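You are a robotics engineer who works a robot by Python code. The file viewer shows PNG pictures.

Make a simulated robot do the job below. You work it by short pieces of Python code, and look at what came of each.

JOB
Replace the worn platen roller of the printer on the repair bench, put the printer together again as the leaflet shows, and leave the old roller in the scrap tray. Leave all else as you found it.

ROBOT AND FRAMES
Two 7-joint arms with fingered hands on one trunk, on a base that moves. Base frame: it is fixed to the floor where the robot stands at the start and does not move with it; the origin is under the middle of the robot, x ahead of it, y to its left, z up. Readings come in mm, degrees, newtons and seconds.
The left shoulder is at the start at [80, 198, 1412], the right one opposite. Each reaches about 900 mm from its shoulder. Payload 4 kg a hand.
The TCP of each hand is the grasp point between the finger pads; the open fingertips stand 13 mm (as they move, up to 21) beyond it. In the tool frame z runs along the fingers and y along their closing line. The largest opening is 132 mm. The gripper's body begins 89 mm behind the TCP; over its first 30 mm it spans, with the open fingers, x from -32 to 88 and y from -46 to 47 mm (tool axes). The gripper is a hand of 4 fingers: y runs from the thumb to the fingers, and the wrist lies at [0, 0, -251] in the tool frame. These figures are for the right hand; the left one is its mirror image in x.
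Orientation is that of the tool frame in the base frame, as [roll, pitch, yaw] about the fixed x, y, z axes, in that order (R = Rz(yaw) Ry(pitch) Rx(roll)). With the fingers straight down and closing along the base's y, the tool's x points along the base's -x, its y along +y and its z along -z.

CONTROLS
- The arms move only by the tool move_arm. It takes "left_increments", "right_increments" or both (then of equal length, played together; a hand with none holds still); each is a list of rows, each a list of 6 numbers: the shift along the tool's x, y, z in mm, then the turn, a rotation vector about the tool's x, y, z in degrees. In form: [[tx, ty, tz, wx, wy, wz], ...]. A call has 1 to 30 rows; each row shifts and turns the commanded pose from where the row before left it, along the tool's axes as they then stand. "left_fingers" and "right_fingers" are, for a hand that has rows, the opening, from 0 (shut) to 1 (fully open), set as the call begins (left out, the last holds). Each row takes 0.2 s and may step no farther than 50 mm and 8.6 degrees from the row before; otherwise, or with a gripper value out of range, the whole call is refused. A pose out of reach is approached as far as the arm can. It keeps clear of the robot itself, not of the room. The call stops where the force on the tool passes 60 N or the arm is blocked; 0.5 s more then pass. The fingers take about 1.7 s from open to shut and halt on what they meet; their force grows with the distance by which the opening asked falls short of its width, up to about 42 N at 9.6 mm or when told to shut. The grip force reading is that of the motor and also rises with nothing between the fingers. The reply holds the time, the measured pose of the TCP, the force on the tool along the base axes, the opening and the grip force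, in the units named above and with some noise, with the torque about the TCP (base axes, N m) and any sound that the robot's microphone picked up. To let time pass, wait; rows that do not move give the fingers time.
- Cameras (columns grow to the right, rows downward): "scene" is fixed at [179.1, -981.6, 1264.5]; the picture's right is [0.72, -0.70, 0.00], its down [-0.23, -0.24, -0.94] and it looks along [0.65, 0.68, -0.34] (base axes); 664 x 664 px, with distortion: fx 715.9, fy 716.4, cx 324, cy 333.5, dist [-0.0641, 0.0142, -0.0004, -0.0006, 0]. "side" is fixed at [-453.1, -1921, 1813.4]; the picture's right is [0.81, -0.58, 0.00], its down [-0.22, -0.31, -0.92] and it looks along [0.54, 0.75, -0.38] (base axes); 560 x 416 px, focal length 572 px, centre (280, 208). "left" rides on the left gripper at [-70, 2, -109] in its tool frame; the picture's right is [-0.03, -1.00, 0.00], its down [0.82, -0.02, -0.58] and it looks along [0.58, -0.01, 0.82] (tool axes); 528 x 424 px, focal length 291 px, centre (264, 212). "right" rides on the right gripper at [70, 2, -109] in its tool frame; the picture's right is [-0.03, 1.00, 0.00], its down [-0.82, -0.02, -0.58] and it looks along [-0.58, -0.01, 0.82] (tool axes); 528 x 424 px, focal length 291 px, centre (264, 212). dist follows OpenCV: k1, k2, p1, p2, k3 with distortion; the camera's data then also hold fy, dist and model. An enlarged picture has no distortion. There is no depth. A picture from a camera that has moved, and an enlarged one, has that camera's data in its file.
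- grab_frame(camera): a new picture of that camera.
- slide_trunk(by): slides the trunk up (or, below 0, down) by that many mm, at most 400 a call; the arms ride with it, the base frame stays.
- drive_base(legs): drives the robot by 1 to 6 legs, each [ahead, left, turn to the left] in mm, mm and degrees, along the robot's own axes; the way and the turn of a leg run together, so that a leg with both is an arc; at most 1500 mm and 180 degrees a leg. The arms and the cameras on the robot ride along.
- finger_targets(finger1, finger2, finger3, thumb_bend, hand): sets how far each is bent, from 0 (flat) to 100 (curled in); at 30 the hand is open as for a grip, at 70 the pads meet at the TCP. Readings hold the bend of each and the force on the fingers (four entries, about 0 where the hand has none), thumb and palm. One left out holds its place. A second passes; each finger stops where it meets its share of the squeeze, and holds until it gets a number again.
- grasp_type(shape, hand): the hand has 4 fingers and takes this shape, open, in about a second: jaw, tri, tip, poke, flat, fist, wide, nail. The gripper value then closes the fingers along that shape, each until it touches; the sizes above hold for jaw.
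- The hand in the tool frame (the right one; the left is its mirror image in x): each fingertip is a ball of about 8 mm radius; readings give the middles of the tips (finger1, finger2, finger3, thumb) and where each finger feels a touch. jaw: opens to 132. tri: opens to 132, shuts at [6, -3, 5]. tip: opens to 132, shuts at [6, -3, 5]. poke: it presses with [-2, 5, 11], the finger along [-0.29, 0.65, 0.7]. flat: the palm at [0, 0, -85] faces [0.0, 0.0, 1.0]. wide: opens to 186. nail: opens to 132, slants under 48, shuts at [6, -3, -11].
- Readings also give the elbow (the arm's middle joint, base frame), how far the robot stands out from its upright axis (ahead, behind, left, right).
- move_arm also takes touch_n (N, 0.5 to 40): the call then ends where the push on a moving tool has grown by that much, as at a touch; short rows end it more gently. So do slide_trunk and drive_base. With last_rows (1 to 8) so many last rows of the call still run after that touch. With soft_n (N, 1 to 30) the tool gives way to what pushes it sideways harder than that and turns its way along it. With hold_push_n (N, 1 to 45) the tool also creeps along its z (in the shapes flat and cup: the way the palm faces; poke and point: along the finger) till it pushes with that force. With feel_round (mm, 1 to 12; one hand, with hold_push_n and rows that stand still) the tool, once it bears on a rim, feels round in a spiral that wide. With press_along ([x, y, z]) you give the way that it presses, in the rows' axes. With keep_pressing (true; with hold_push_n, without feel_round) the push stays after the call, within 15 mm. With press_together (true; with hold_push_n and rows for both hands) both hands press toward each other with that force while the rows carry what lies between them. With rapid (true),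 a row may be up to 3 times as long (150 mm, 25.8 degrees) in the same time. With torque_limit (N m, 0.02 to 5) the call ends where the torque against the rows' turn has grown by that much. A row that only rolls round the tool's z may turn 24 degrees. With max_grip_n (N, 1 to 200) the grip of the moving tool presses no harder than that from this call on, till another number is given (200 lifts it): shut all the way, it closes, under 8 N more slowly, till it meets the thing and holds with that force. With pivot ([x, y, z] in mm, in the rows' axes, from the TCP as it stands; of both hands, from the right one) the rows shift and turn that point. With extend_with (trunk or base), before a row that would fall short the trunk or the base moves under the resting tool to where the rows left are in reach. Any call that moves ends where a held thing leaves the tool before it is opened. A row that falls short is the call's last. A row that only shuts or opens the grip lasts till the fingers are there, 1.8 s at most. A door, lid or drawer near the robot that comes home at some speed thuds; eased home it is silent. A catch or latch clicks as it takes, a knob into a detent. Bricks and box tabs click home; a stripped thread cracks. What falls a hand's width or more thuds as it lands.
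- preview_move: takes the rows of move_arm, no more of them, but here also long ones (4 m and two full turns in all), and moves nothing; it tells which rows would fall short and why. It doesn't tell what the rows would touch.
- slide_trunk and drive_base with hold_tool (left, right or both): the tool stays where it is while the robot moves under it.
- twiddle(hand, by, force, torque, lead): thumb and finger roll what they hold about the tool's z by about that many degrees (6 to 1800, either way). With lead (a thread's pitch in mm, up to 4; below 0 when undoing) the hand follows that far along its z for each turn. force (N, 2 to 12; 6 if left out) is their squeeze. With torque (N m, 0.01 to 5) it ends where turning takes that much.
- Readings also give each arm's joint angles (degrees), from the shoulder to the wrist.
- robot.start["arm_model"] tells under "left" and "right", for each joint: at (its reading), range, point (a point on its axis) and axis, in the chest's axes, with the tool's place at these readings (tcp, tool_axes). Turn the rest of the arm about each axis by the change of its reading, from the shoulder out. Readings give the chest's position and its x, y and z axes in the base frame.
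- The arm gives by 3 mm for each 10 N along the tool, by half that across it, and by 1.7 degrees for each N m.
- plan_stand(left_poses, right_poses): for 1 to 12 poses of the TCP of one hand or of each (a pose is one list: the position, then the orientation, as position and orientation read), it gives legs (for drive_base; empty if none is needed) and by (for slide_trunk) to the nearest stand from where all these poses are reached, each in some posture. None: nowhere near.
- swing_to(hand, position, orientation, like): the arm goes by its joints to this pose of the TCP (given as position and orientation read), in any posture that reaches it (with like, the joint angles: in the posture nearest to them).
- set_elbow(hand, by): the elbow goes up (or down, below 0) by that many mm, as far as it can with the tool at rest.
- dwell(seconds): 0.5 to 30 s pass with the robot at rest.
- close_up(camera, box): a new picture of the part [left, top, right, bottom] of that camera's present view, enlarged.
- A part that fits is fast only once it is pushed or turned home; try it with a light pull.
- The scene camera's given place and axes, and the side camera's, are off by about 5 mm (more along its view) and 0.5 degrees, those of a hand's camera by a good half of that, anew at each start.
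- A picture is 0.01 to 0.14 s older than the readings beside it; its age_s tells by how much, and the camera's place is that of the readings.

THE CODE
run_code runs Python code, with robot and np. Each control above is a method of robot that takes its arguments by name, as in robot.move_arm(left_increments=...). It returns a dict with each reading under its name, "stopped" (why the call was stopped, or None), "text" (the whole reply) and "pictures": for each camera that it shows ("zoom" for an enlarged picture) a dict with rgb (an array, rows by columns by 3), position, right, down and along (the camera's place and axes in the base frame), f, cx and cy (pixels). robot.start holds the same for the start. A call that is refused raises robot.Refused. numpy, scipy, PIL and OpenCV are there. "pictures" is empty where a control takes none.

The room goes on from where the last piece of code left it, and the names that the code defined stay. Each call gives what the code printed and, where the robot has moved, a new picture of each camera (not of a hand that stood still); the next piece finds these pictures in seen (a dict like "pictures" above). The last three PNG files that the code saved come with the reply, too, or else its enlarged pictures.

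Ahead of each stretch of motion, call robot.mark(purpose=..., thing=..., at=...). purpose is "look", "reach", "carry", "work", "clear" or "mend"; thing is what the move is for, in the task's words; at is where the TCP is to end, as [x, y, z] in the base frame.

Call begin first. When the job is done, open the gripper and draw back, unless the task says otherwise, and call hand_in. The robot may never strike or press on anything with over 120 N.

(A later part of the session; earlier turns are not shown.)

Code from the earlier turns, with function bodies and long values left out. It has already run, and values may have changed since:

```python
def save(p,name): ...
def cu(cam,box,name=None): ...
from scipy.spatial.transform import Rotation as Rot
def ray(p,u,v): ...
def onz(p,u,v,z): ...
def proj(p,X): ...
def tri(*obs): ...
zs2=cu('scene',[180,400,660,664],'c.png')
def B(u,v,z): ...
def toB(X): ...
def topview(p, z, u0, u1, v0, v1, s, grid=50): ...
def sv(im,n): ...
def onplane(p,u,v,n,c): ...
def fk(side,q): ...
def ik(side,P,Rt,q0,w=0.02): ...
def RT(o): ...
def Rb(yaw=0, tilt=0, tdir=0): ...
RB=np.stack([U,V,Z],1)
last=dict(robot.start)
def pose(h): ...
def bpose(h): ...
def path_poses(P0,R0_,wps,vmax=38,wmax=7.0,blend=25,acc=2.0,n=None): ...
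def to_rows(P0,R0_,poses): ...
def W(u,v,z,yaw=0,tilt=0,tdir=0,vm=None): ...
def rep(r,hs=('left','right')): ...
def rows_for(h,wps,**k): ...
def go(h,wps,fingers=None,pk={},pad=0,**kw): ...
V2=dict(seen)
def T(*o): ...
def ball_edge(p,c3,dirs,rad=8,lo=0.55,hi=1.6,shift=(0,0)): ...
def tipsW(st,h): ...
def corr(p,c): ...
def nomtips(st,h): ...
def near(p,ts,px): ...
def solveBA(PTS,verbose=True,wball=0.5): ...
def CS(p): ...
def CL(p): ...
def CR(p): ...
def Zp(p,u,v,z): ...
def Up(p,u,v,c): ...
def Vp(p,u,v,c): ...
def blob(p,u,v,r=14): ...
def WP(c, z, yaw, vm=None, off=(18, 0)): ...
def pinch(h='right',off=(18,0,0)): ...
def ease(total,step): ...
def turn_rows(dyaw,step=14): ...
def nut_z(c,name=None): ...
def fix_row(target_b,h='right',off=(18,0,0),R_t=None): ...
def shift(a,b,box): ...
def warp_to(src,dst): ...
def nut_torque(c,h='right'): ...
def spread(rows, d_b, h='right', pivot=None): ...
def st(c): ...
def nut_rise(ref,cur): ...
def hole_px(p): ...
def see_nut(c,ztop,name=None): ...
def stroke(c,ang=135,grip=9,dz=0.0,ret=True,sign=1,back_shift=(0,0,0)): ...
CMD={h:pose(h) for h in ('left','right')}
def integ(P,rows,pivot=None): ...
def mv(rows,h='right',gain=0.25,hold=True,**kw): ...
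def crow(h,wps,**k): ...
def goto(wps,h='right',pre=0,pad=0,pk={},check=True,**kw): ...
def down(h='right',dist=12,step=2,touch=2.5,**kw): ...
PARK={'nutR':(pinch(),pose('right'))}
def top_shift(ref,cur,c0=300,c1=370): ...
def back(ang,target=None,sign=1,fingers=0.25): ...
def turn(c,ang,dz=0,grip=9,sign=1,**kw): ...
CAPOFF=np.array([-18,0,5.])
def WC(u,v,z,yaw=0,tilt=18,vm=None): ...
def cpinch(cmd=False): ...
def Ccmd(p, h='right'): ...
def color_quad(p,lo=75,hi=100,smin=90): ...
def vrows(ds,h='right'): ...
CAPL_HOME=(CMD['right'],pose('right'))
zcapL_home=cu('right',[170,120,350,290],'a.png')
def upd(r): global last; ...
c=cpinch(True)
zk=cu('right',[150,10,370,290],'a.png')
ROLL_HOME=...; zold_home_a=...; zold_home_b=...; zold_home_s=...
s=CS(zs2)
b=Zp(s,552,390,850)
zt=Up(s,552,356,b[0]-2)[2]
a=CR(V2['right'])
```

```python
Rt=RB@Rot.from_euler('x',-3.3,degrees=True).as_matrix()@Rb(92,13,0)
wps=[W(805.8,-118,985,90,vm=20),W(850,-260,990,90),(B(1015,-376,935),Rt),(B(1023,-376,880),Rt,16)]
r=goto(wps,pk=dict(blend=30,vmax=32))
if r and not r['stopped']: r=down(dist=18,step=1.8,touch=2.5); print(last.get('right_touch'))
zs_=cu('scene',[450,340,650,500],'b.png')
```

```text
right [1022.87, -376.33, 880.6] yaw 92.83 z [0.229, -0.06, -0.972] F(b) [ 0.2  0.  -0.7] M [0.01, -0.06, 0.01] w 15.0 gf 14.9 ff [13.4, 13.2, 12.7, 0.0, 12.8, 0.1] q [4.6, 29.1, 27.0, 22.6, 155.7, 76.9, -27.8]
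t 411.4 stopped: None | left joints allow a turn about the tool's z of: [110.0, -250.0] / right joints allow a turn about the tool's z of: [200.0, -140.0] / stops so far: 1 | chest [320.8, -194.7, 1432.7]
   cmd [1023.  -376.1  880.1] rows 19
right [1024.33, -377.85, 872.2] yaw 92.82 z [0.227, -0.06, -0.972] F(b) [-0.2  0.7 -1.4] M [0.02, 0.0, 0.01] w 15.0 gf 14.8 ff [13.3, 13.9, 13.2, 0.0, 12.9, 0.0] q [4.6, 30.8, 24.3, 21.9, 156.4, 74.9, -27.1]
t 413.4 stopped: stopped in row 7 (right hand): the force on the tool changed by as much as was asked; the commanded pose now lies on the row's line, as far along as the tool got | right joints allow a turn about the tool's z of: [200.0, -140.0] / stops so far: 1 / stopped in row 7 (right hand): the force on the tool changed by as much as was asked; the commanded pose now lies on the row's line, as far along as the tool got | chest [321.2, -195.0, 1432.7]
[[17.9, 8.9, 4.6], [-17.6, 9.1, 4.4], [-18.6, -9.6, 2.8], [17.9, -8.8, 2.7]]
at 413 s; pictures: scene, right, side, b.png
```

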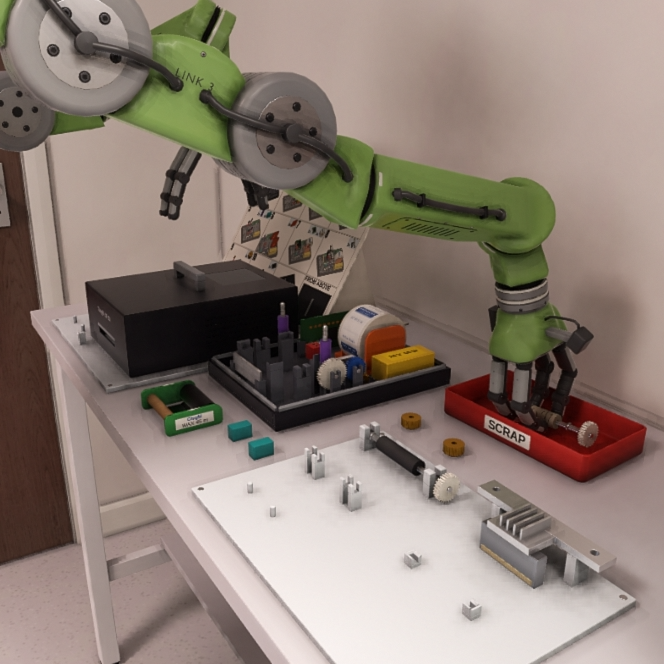

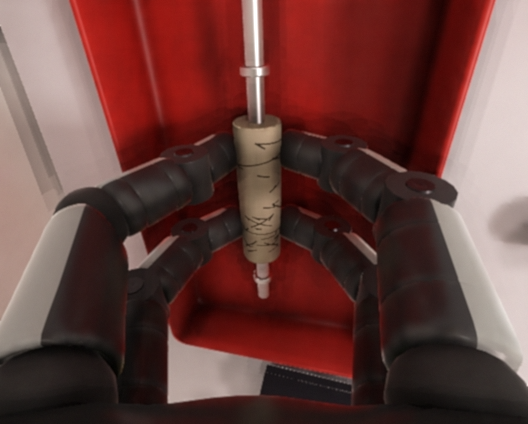

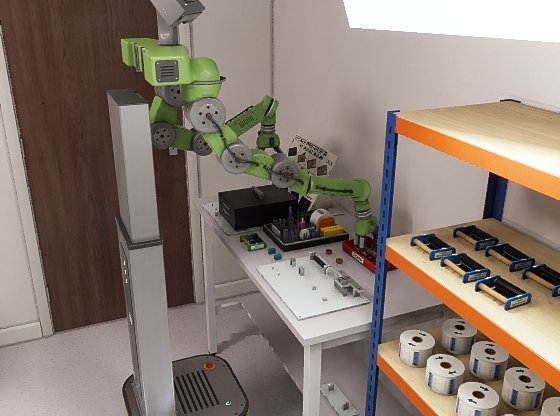

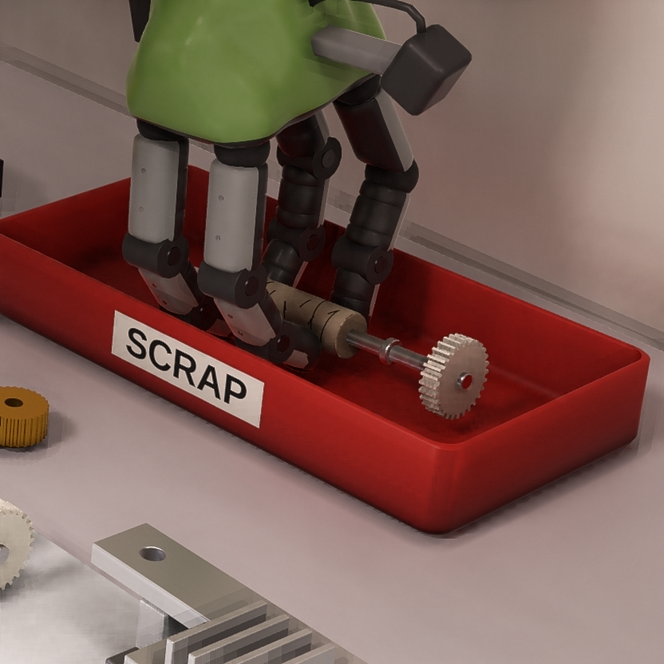

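```python
robot.mark(purpose='clear',thing='worn platen roller',at=B(1010,-377,935).tolist())
p,R_=CMD['right']
r=mv(vrows([0.0,0.6])+[[0]*6],right_fingers=0.215,max_grip_n=200); rep(r,('right',))
robot.mark(purpose='reach',thing='new platen roller',at=B(812,-378,878.4).tolist())
p,R_=CMD['right']
r=goto([(p+B(-8,0,55),R_,18),W(900,-378,955,90,5,0),W(812,-378,950,90),W(812,-378,919,90,vm=14)],pad=1,pk=dict(blend=22,vmax=30),right_fingers=0.23)
zk=cu('right',[150,10,370,290],'a.png'); zs_=cu('scene',[450,340,650,500],'b.png')
```

```text
right [1023.59, -376.79, 875.0] yaw 92.83 z [0.229, -0.06, -0.972] F(b) [-0.4  0.8 -0.5] M [0.02, 0.01, 0.01] w 27.9 gf 0.1 ff [0.0, 0.2, 0.0, 0.1, 0.0, 0.1] q [4.6, 30.6, 24.6, 22.0, 156.3, 75.1, -27.1]
t 414.9 stopped: None | left joints allow a turn about the tool's z of: [110.0, -250.0] / right joints allow a turn about the tool's z of: [200.0, -140.0] / stops so far: 1 | chest [320.7, -194.6, 1432.7]
right [810.94, -375.93, 920.4] yaw 90.2 z [-0.002, 0.007, -1.0] F(b) [-0.8 -0.6  0.3] M [0.04, 0.02, 0.01] w 29.7 gf 0.1 ff [0.0, 0.0, 0.0, 0.0, 0.0, 0.0] q [9.0, -24.9, 71.6, 46.6, 142.7, 114.1, -46.8]
t 418.2 stopped: None | left joints allow a turn about the tool's z of: [110.0, -250.0] / right joints allow a turn about the tool's z of: [230.0, -130.0] / stops so far: 1 | chest [319.1, -193.2, 1433.3]
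   cmd [ 811.7 -377.5  919.4] rows 16
at 418 s; pictures: scene, right, side, a.png, b.png
```

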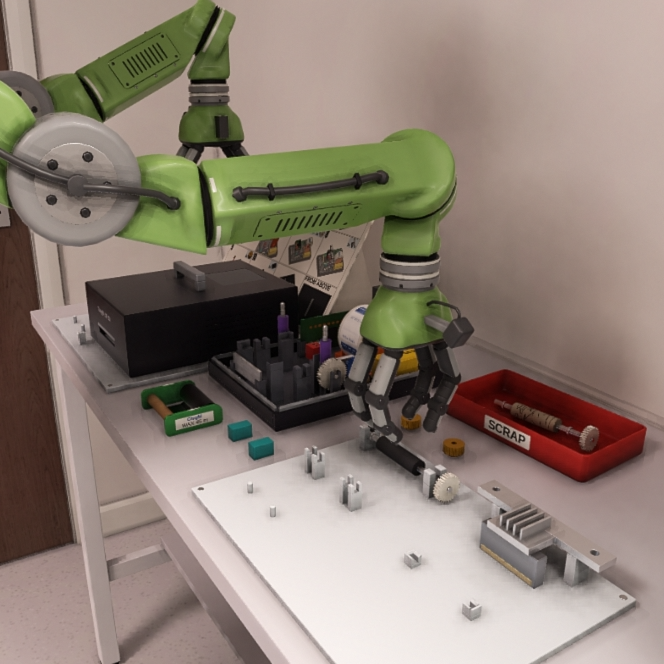

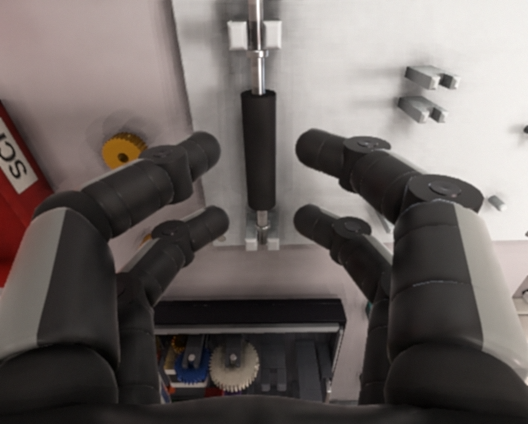

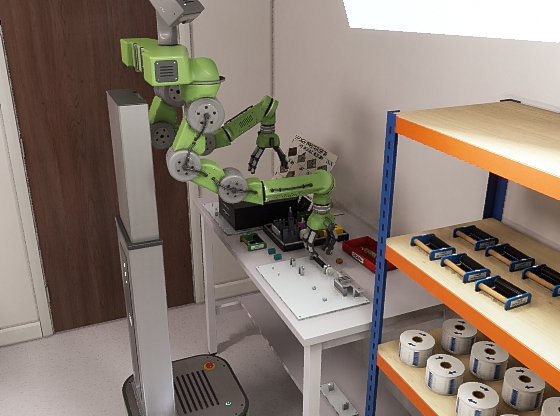

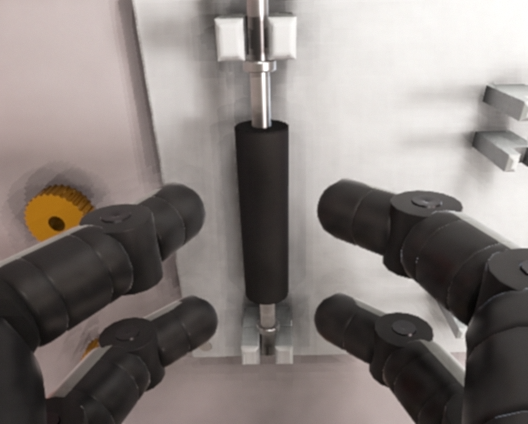

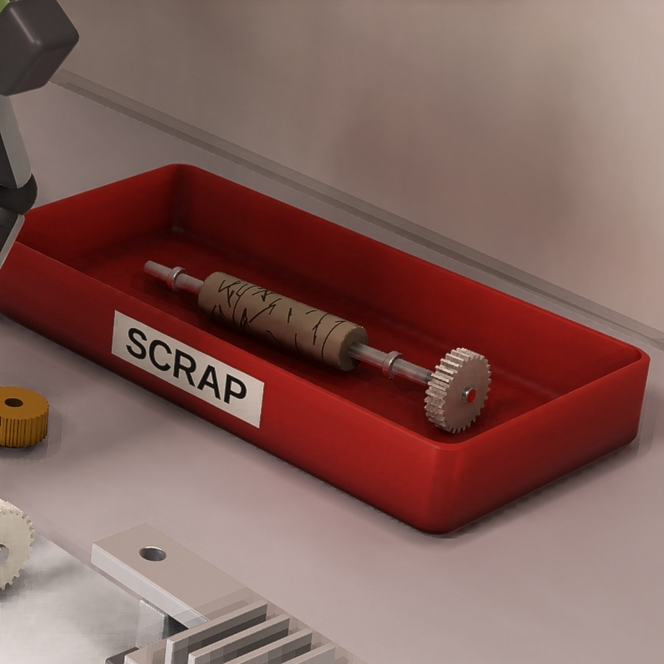

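```python
c=toB(CMD['right'][0])
r=goto([W(c[0]-0.1,c[1],878.2,90.0)],pad=1,pk=dict(vmax=9),check=False)
if np.linalg.norm(last['right_wrist_force'])<3:
    r=mv([[0]*6]*4,right_fingers=0.0,max_grip_n=15); rep(r,('right',)); print(last['right_fingertips'],last.get('right_touch'))
    znew_home=cu('right',[150,0,370,300],'a.png')
    robot.mark(purpose='carry',thing='new platen roller',at=B(805.6,-116,903.8).tolist())
    r=mv(vrows([1,2,3,4,5,5,4,3]),touch_n=10,hold=False); rep(r,('right',)); print(last['right_fingertips'],last.get('right_touch'))
    znew_up=cu('right',[150,0,370,300],'b.png'); znew_a=cu('right',[200,0,320,110]); znew_b=cu('right',[205,210,325,306])
    sv(np.vstack([np.hstack([zold_home_a['rgb'],znew_a['rgb']]),np.hstack([zold_home_b['rgb'],znew_b['rgb']])]),'c.png')
```

```text
right [809.62, -377.35, 878.5] yaw 90.2 z [-0.002, 0.007, -1.0] F(b) [-0.4  0.   0. ] M [0.01, 0.02, 0.03] w 29.7 gf 0.1 ff [0.0, 0.1, 0.1, 0.0, 0.0, 0.1] q [9.1, -21.5, 64.2, 45.2, 146.5, 106.5, -43.1]
t 420.1 stopped: None | left joints allow a turn about the tool's z of: [110.0, -250.0] / right joints allow a turn about the tool's z of: [220.0, -130.0] / stops so far: 1 | chest [319.2, -193.1, 1433.3]
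   cmd [ 811.1 -377.4  878.3] rows 8
right [811.44, -378.18, 878.4] yaw 90.3 z [-0.0, 0.003, -1.0] F(b) [ 2.4  0.7 -0.3] M [-0.01, -0.01, -0.02] w 13.0 gf 14.8 ff [12.6, 12.3, 13.8, 0.0, 14.8, 0.0] q [9.1, -21.5, 64.1, 45.2, 146.6, 106.4, -43.1]
t 421.7 stopped: None | left joints allow a turn about the tool's z of: [110.0, -250.0] / right joints allow a turn about the tool's z of: [220.0, -130.0] / stops so far: 1 | chest [319.8, -194.0, 1432.4]
[[18.0, 14.0, 4.5], [-17.9, 13.9, 4.1], [-18.8, -13.9, 5.1], [17.7, -12.5, 5.4]] [[18.4, 8.5, 2.5], [-18.5, 9.2, 3.6], [-18.6, -9.6, 4.1], [17.5, -9.5, 3.5]]
right [810.51, -377.67, 904.7] yaw 90.2 z [-0.0, 0.007, -1.0] F(b) [ 0.3 -0.5  0.1] M [0.03, -0.0, 0.0] w 12.9 gf 15.0 ff [13.1, 13.2, 13.2, 0.0, 13.5, 0.1] q [9.1, -23.8, 68.6, 46.8, 144.0, 111.6, -45.6]
t 424.5 stopped: None | right joints allow a turn about the tool's z of: [220.0, -130.0] / stops so far: 1 | chest [318.7, -193.5, 1433.1]
[[18.0, 14.0, 4.5], [-17.9, 13.9, 4.1], [-17.3, -13.3, 5.0], [17.7, -12.5, 5.4]] [[17.7, 8.9, 3.1], [-18.1, 9.0, 3.0], [-18.0, -9.0, 3.1], [17.3, -8.6, 3.8]]
at 424 s; pictures: scene, right, side, a.png, b.png, c.png
```

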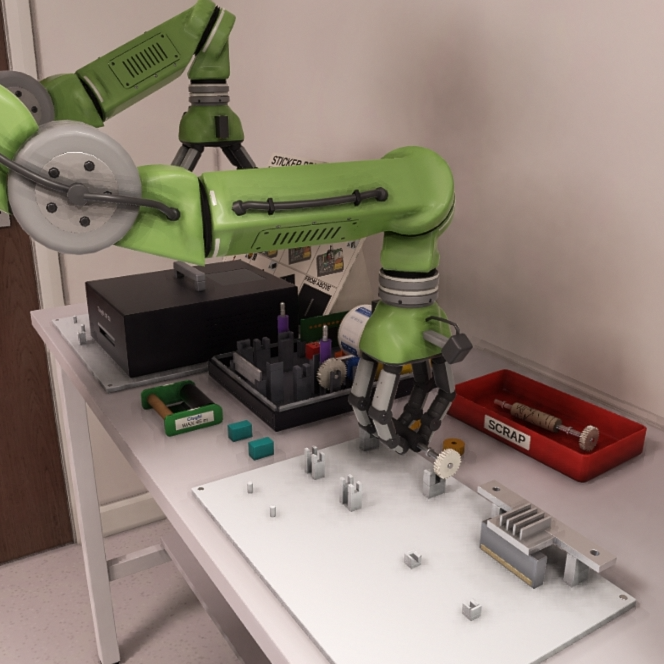

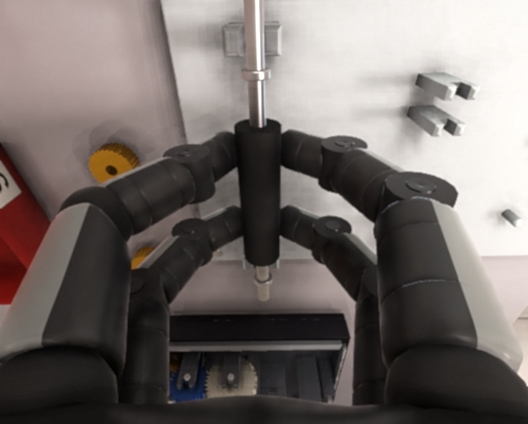

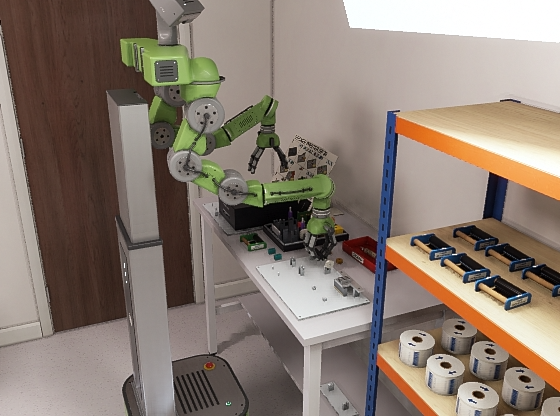

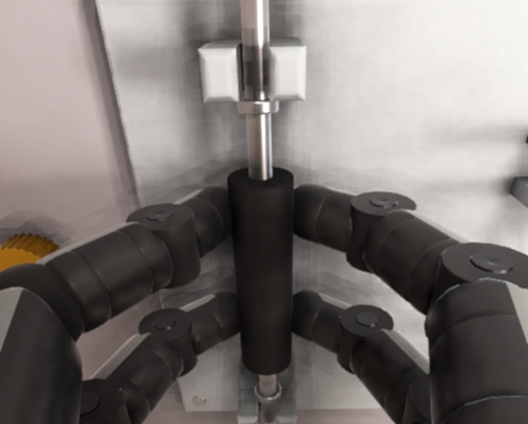

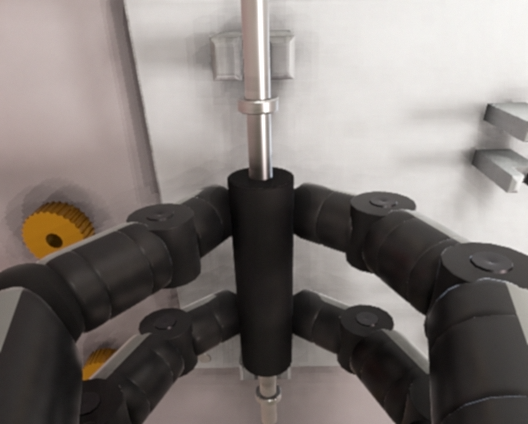

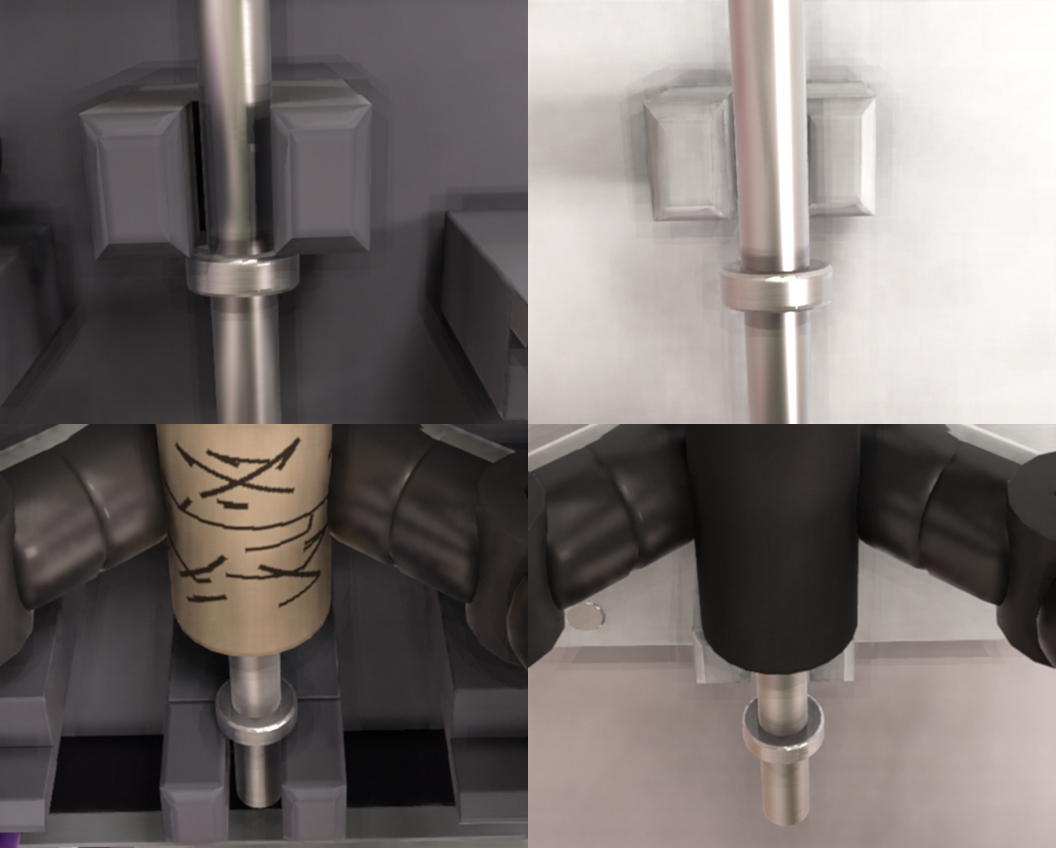

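```python
print(toB(ROLL_HOME[0][0]))
r=goto([W(809,-370,985,90.05,vm=26),W(805.8,-117.2,985,90.05),W(805.8,-117.2,940,90.05,vm=16),W(805.8,-117.2,921,90.05,vm=8)],pad=2,pk=dict(blend=28,vmax=34))
za=cu('right',[200,0,320,110]); zb_=cu('right',[205,210,325,306]); sv(np.hstack([za['rgb'],zb_['rgb']]),'a.png'); zs_=cu('scene',[245,325,335,415],'b.png')
```

```text
[ 805.7 -116.   903.6]
right [805.74, -117.11, 919.5] yaw 90.2 z [0.0, -0.002, -1.0] F(b) [0.3 0.7 0.2] M [0.0, 0.0, 0.01] w 13.0 gf 14.7 ff [12.6, 12.7, 12.5, 0.1, 12.6, 0.0] q [-28.4, -10.9, 58.4, 48.2, 140.4, 117.5, -11.2]
t 429.2 stopped: None | left joints allow a turn about the tool's z of: [100.0, -250.0] / right joints allow a turn about the tool's z of: [190.0, -170.0] / stops so far: 1 | chest [320.4, -192.4, 1430.7]
   cmd [ 805.8 -117.2  920.6] rows 20
at 429 s; pictures: scene, right, side, a.png, b.png
```

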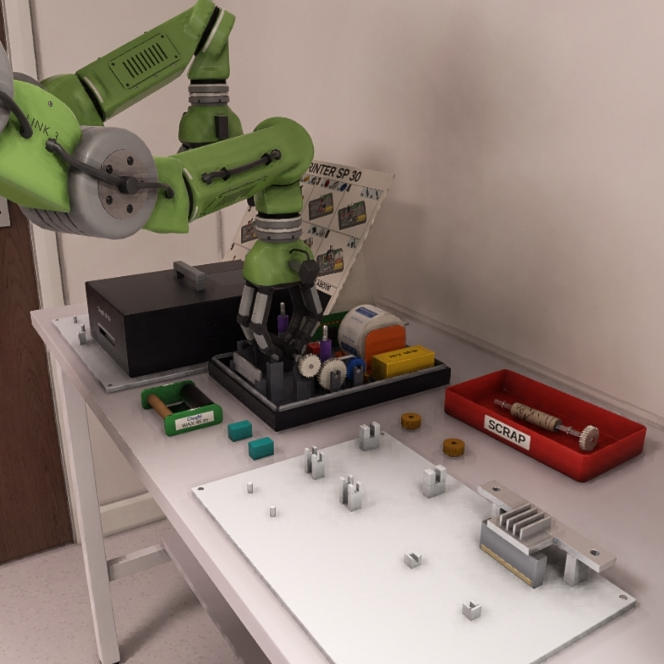

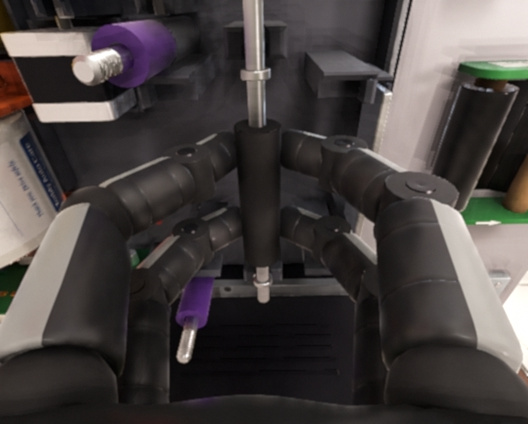

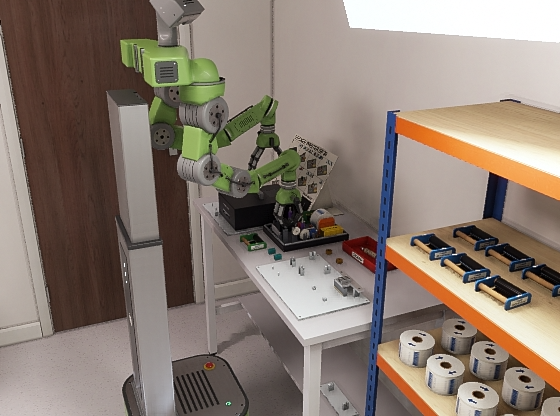

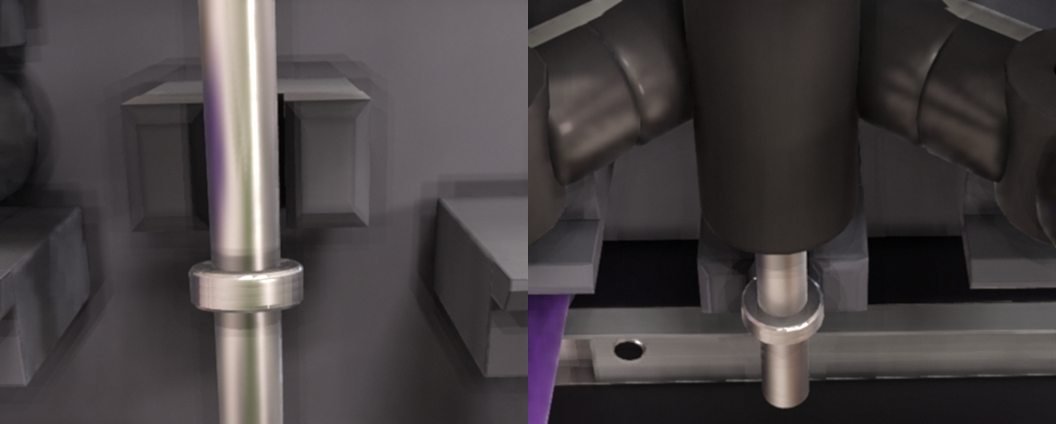

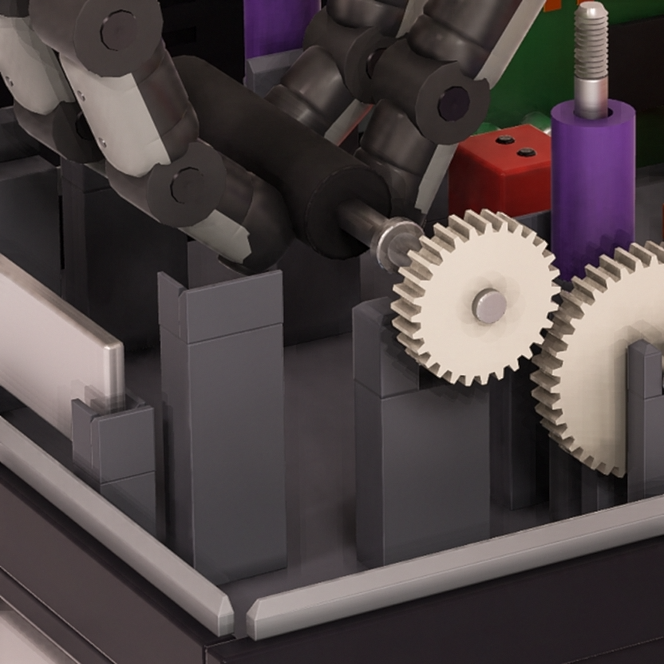

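```python
a=Ccmd(za);b=Ccmd(zb_); zc=toB(CMD['right'][0])[2]-2.8
print('post near',(Zp(a,123,103,909)+Zp(a,370,96,909))/2,(Zp(a,133,231,909)+Zp(a,369,225,909))/2)
print('shaft',Zp(a,240,100,zc),'collar',Zp(a,190,285,zc),Zp(a,303,282,zc))
print('post far',(Zp(b,170,265,909)+Zp(b,340,261,909))/2,(Zp(b,174,313,909)+Zp(b,339,309,909))/2,'collar',Zp(b,214,313,zc),Zp(b,296,310,zc))
```

```text
post near [ 804.9 -177.6  909. ] [ 804.9 -167.3  909. ]
shaft [ 805.2 -178.   917.8] collar [ 810.4 -164.1  917.8] [ 800.2 -164.1  917.8]
post far [805.6 -57.4 909. ] [805.7 -48.  909. ] collar [810.8 -57.8 917.8] [800.3 -58.1 917.8]
at 429 s; pictures: none, as the robot has not moved
```

```python
a0=CR(zold_home_a);b0=CR(zold_home_b)
for zp in (909,912):
    print(zp,'old near: post',(Zp(a0,100,259,zp)+Zp(a0,369,252,zp))/2,'collar',(Zp(a0,187,273,899.5)+Zp(a0,300,270,899.5))/2,'far post',(Zp(b0,162,368,zp)+Zp(b0,346,364,zp))/2,'collar',(Zp(b0,216,294,899.5)+Zp(b0,298,292,899.5))/2)
    print(zp,'now near: post',(Zp(a,133,231,zp)+Zp(a,369,225,zp))/2,'far post',(Zp(b,170,265,zp)+Zp(b,340,261,zp))/2)
s=CS(zs_); print('gear hub now',Vp(s,489,305,-197.2),Up(s,489,305,805.9),'prong top',Vp(s,354,308,-167.5))
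```

```text
909 old near: post [ 806.1 -168.   909. ] collar [ 805.7 -165.2  899.5] far post [806.4 -60.  909. ] collar [806.  -62.2 899.5]
909 now near: post [ 804.9 -167.3  909. ] far post [805.6 -57.4 909. ]
912 old near: post [ 805.9 -168.5  912. ] collar [ 805.7 -165.2  899.5] far post [806.2 -63.7 912. ] collar [806.  -62.2 899.5]
912 now near: post [ 804.9 -167.7  912. ] far post [805.5 -60.6 912. ]
gear hub now [ 805.9 -197.2  918.9] [ 805.9 -197.2  919. ] prong top [ 795.9 -167.5  910.2]
at 429 s; pictures: none, as the robot has not moved
```

```python
r=mv(spread([[0]*6],(-0.2,0,-1.5))+vrows([-2.5,-2.5,-2.5,-2.5,-2.5,-2,-2,-1.5,-1.5,-1,-1]),touch_n=4,hold=False); rep(r,('right',))
za=cu('right',[200,0,320,110]); zb_=cu('right',[205,210,325,306]); sv(np.vstack([np.hstack([zold_home_a['rgb'],za['rgb']]),np.hstack([zold_home_b['rgb'],zb_['rgb']])]),'a.png'); zs_=cu('scene',[245,325,335,415],'b.png'); save(zold_home_s,'c.png')
print(shift(zold_home_s,zs_,(460,375,510,425)))
```

```text
right [805.19, -116.92, 900.4] yaw 90.2 z [0.0, -0.005, -1.0] F(b) [1.9 0.2 0.2] M [-0.07, 0.01, -0.02] w 13.1 gf 15.0 ff [12.8, 13.0, 13.7, 0.0, 13.3, 0.1] q [-28.6, -9.6, 55.0, 47.7, 142.2, 113.9, -9.1]
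t 432.3 stopped: stopped in row 12 (right hand): the force on the tool changed by as much as was asked; the commanded pose now lies on the row's line, as far along as the tool got | right joints allow a turn about the tool's z of: [190.0, -170.0] / stops so far: 1 / stopped in row 12 (right hand): the force on the tool changed by as much as was asked; the commanded pose now lies on the row's line, as far along as the tool got | chest [319.8, -194.6, 1429.7]
(np.float32(-2.68), np.float32(2.85), 0.964)
at 432 s; pictures: scene, right, side, a.png, b.png, c.png
```

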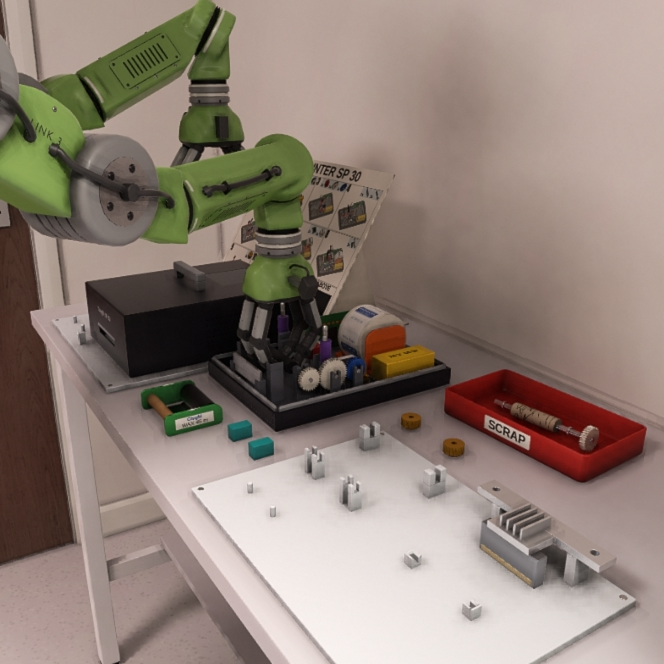

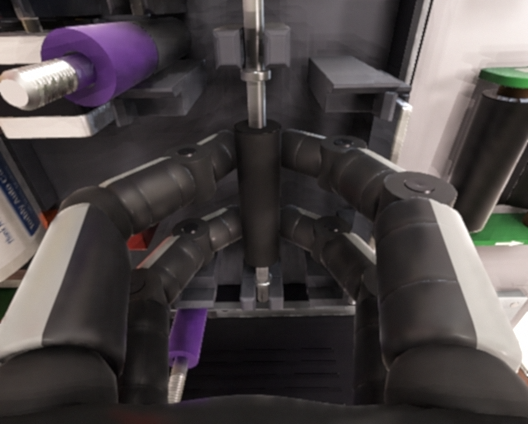

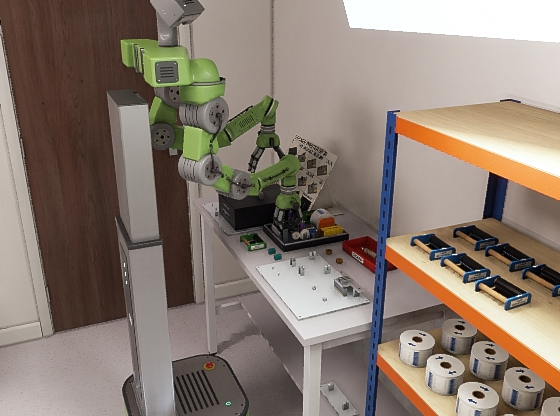

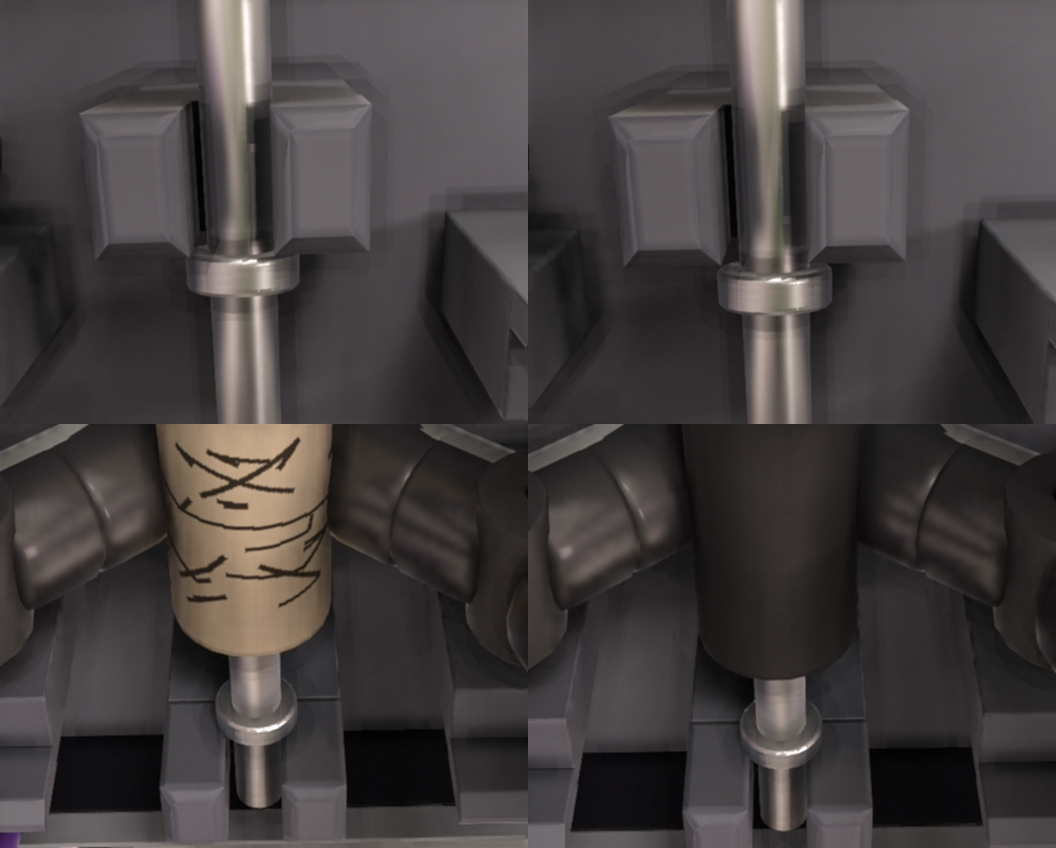

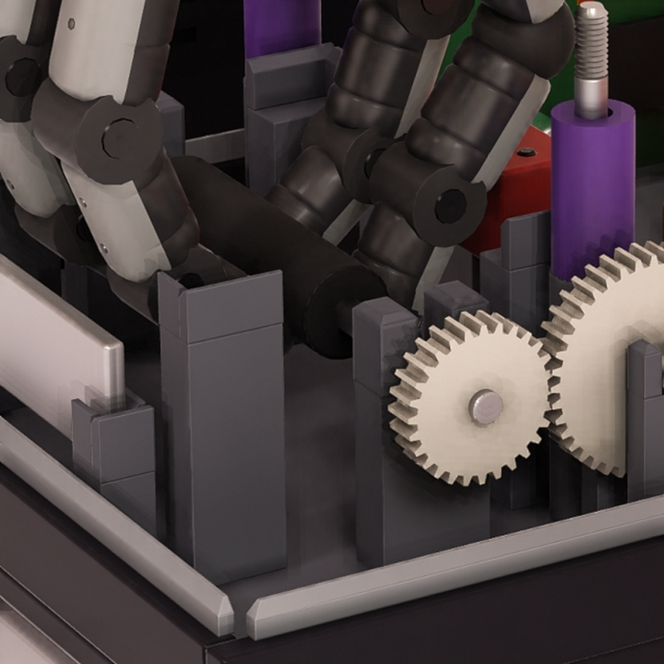

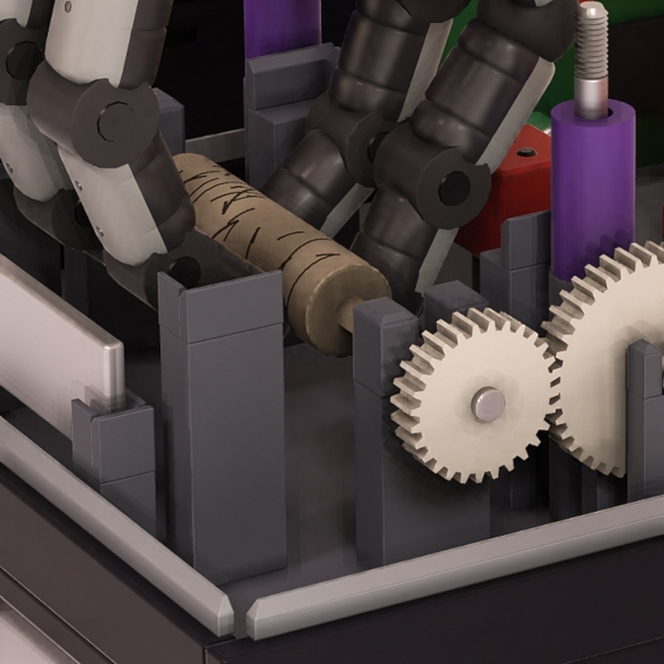

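```python
zcp=cu('scene',[210,400,280,470]); s=CS(zcp)
cl=np.mean([Zp(s,*q,868) for q in [(167,237),(216,276),(399,228),(351,186)]],0); cr=np.mean([Zp(s,*q,868) for q in [(361,400),(414,444),(605,391),(552,345)]],0)
print(cl,cr,PARK['capL'][0],PARK['capR'][0])
robot.mark(purpose='clear',thing='new platen roller',at=B(805.6,-117,975).tolist())
p=toB(CMD['right'][0])
r=mv([[0]*6],right_fingers=0.21,max_grip_n=200)
robot.mark(purpose='reach',thing='left bearing cap',at=WC(cl[0],cl[1],864)[0].tolist())
r=goto([W(p[0],p[1],975,90,vm=20),W(760,-150,978,60,4,180),WC(cl[0],cl[1],935),WC(cl[0],cl[1],890,vm=14)],pad=1,pk=dict(blend=20,vmax=28,wmax=8))
zk=cu('right',[170,120,350,290],'a.png'); zs_=cu('scene',[245,325,335,415],'b.png'); print(cpinch())
```

```text
[ 700.9 -204.   868. ] [ 703.  -256.5  868. ] [ 701.8 -201.6  864.3] [ 697.6 -254.1  865.3]
right [684.22, -204.24, 900.5] yaw 0.14 z [-0.309, 0.002, -0.951] F(b) [-0.4  0.5 -0.7] M [0.01, 0.0, 0.02] w 28.3 gf 0.0 ff [0.0, 0.0, 0.0, 0.0, 0.0, 0.0] q [-18.9, -27.0, 58.2, 62.1, 130.6, 142.3, 54.4]
t 438.2 stopped: None | left joints allow a turn about the tool's z of: [100.0, -250.0] / right joints allow a turn about the tool's z of: [130.0, -240.0] / stops so far: 1 | chest [318.8, -193.4, 1432.8]
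   cmd [ 685.1 -204.   900.4] rows 22
[ 699.8 -204.2  890.2]
at 438 s; pictures: scene, right, side, a.png, b.png
```

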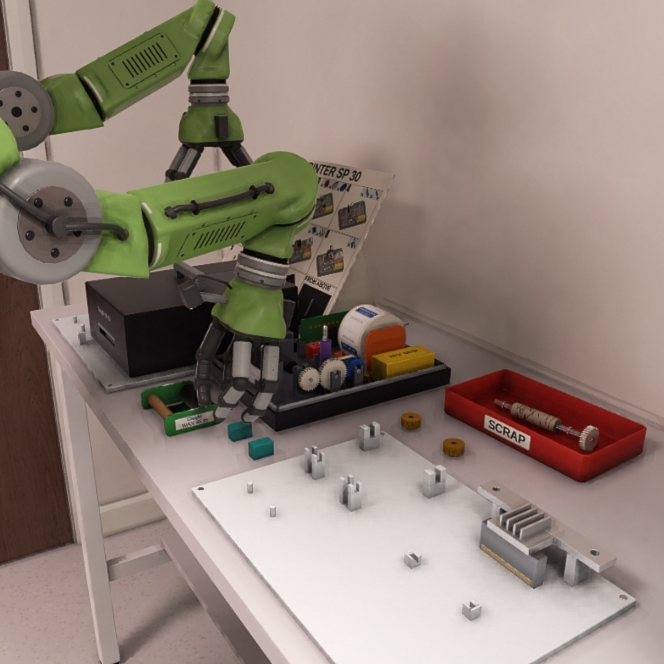

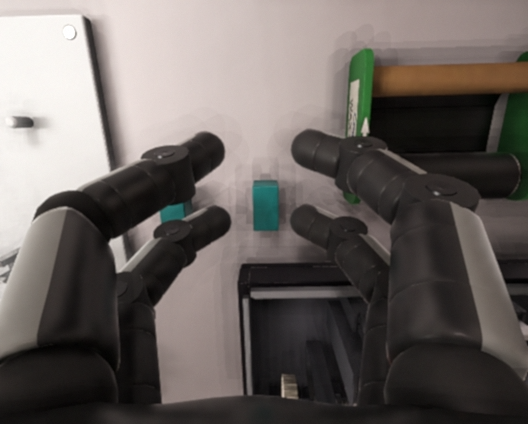

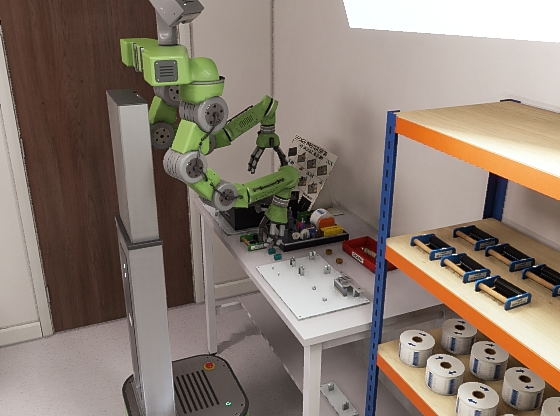

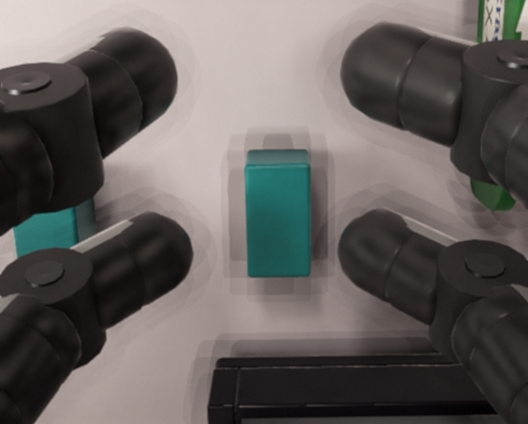

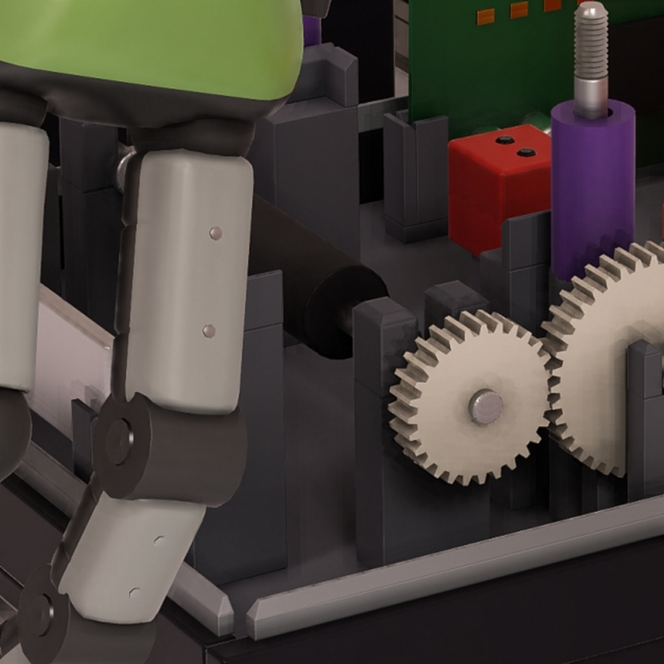

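```python
a=Ccmd(zk); cc=np.mean([Zp(a,*q,868) for q in [(245,166),(311,165),(248,277),(311,276)]],0); print(cc)
r=goto([WC(cc[0],cc[1],880),WC(cc[0],cc[1],864.2,vm=6)],pad=1,pk=dict(vmax=8,blend=5),right_fingers=0.18,check=False)
r=mv([[0]*6]*4,right_fingers=0.0,max_grip_n=15); rep(r,('right',)); print(cpinch(),last.get('right_touch'))
robot.mark(purpose='carry',thing='left bearing cap',at=WC(805.8,-56.8,920.3)[0].tolist())
zk=cu('right',[170,120,350,290],'a.png'); print(color_quad(zk)[0],color_quad(zcapL_home)[0],toB(CAPL_HOME[0][0]+CAPL_HOME[0][1]@CAPOFF))
```

```text
[ 701.5 -202.7  868. ]
right [685.31, -202.67, 874.2] yaw 0.14 z [-0.307, 0.002, -0.952] F(b) [-0.8  0.2  0.1] M [0.01, 0.0, 0.0] w 23.8 gf 0.0 ff [0.1, 0.0, 0.1, 0.1, 0.0, 0.1] q [-19.1, -23.4, 51.8, 61.8, 134.8, 136.5, 58.5]
t 439.7 stopped: None | left joints allow a turn about the tool's z of: [100.0, -250.0] / right joints allow a turn about the tool's z of: [120.0, -240.0] / stops so far: 1 | chest [318.8, -193.4, 1432.8]
   cmd [ 685.8 -202.7  874.4] rows 7
right [685.09, -202.61, 874.3] yaw 0.14 z [-0.307, 0.002, -0.952] F(b) [-0.4 -0.2  0.1] M [-0.01, -0.01, 0.0] w 1.0 gf 15.1 ff [0.1, 12.3, 12.2, 0.0, 0.0, 0.1] q [-19.1, -23.4, 51.8, 61.9, 134.8, 136.5, 58.5]
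t 441.7 stopped: None | left joints allow a turn about the tool's z of: [100.0, -250.0] / right joints allow a turn about the tool's z of: [120.0, -240.0] / stops so far: 1 | chest [318.8, -193.4, 1432.8]
[ 700.7 -202.5  864. ] [None, [-18.4, 7.4, 4.1], [-17.6, -6.6, 3.5], None]
[  228   188    81   134 10097] [  218   174    95   154 11107] [805.5 -57.2 920.5]
at 442 s; pictures: scene, right, side, a.png
```

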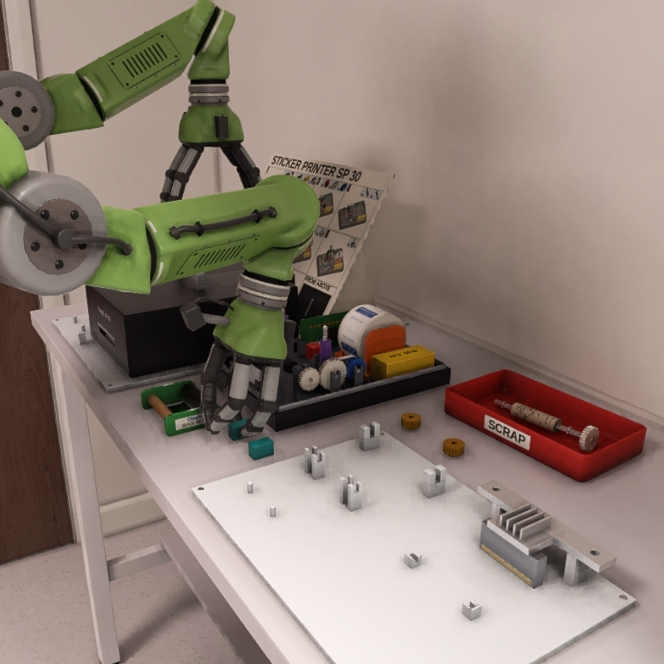

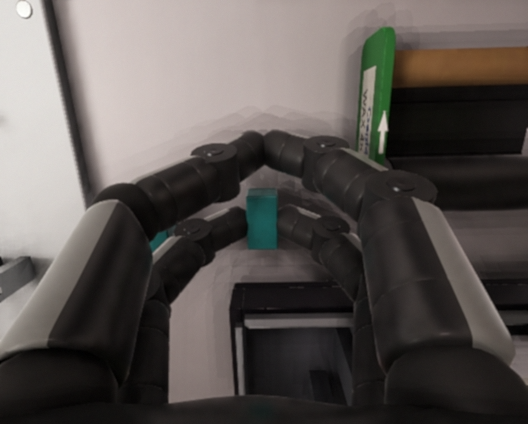

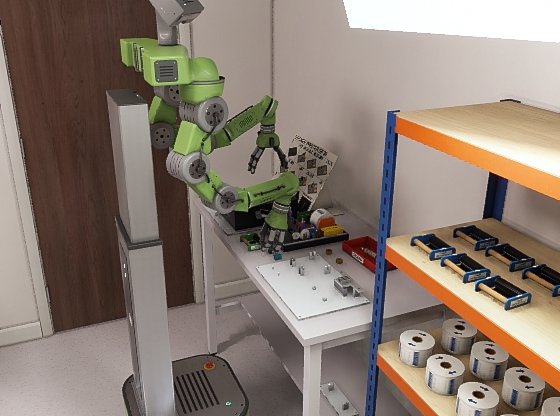

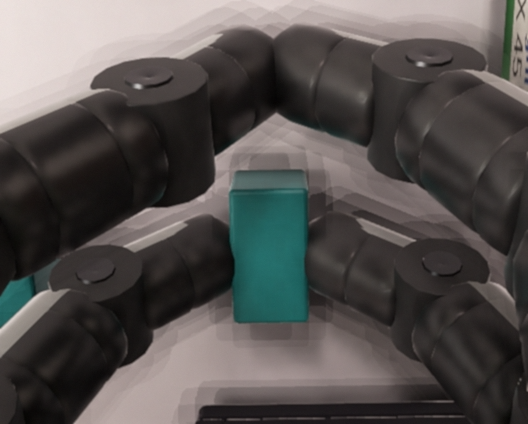

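```python
r=goto([WC(cc[0],cc[1],945,vm=22),WC(790,-75,962),WC(806.2,-58.2,952),WC(806.2,-58.2,930.5,vm=8)],pad=2,pk=dict(blend=22,vmax=28))
print(cpinch())
zk=cu('right',[170,120,350,290],'a.png'); zs_=cu('scene',[225,290,315,380],'b.png'); zl_=cu('left',[205,215,305,305],'c.png')
```

```text
right [791.97, -58.19, 938.5] yaw -0.48 z [-0.311, -0.004, -0.95] F(b) [-0.2 -0.1 -0.1] M [-0.0, 0.02, -0.02] w 1.0 gf 14.9 ff [0.0, 12.4, 12.2, 0.0, 0.0, 0.0] q [-30.8, 15.5, 38.3, 39.1, 136.7, 138.4, 70.2]
t 445.2 stopped: None | left joints allow a turn about the tool's z of: [100.0, -250.0] / right joints allow a turn about the tool's z of: [110.0, -250.0] / stops so far: 1 | chest [320.0, -193.4, 1433.5]
   cmd [791.  -58.2 940.2] rows 17
[807.5 -58.4 928.2]
at 445 s; pictures: scene, right, side, a.png, b.png, c.png
```

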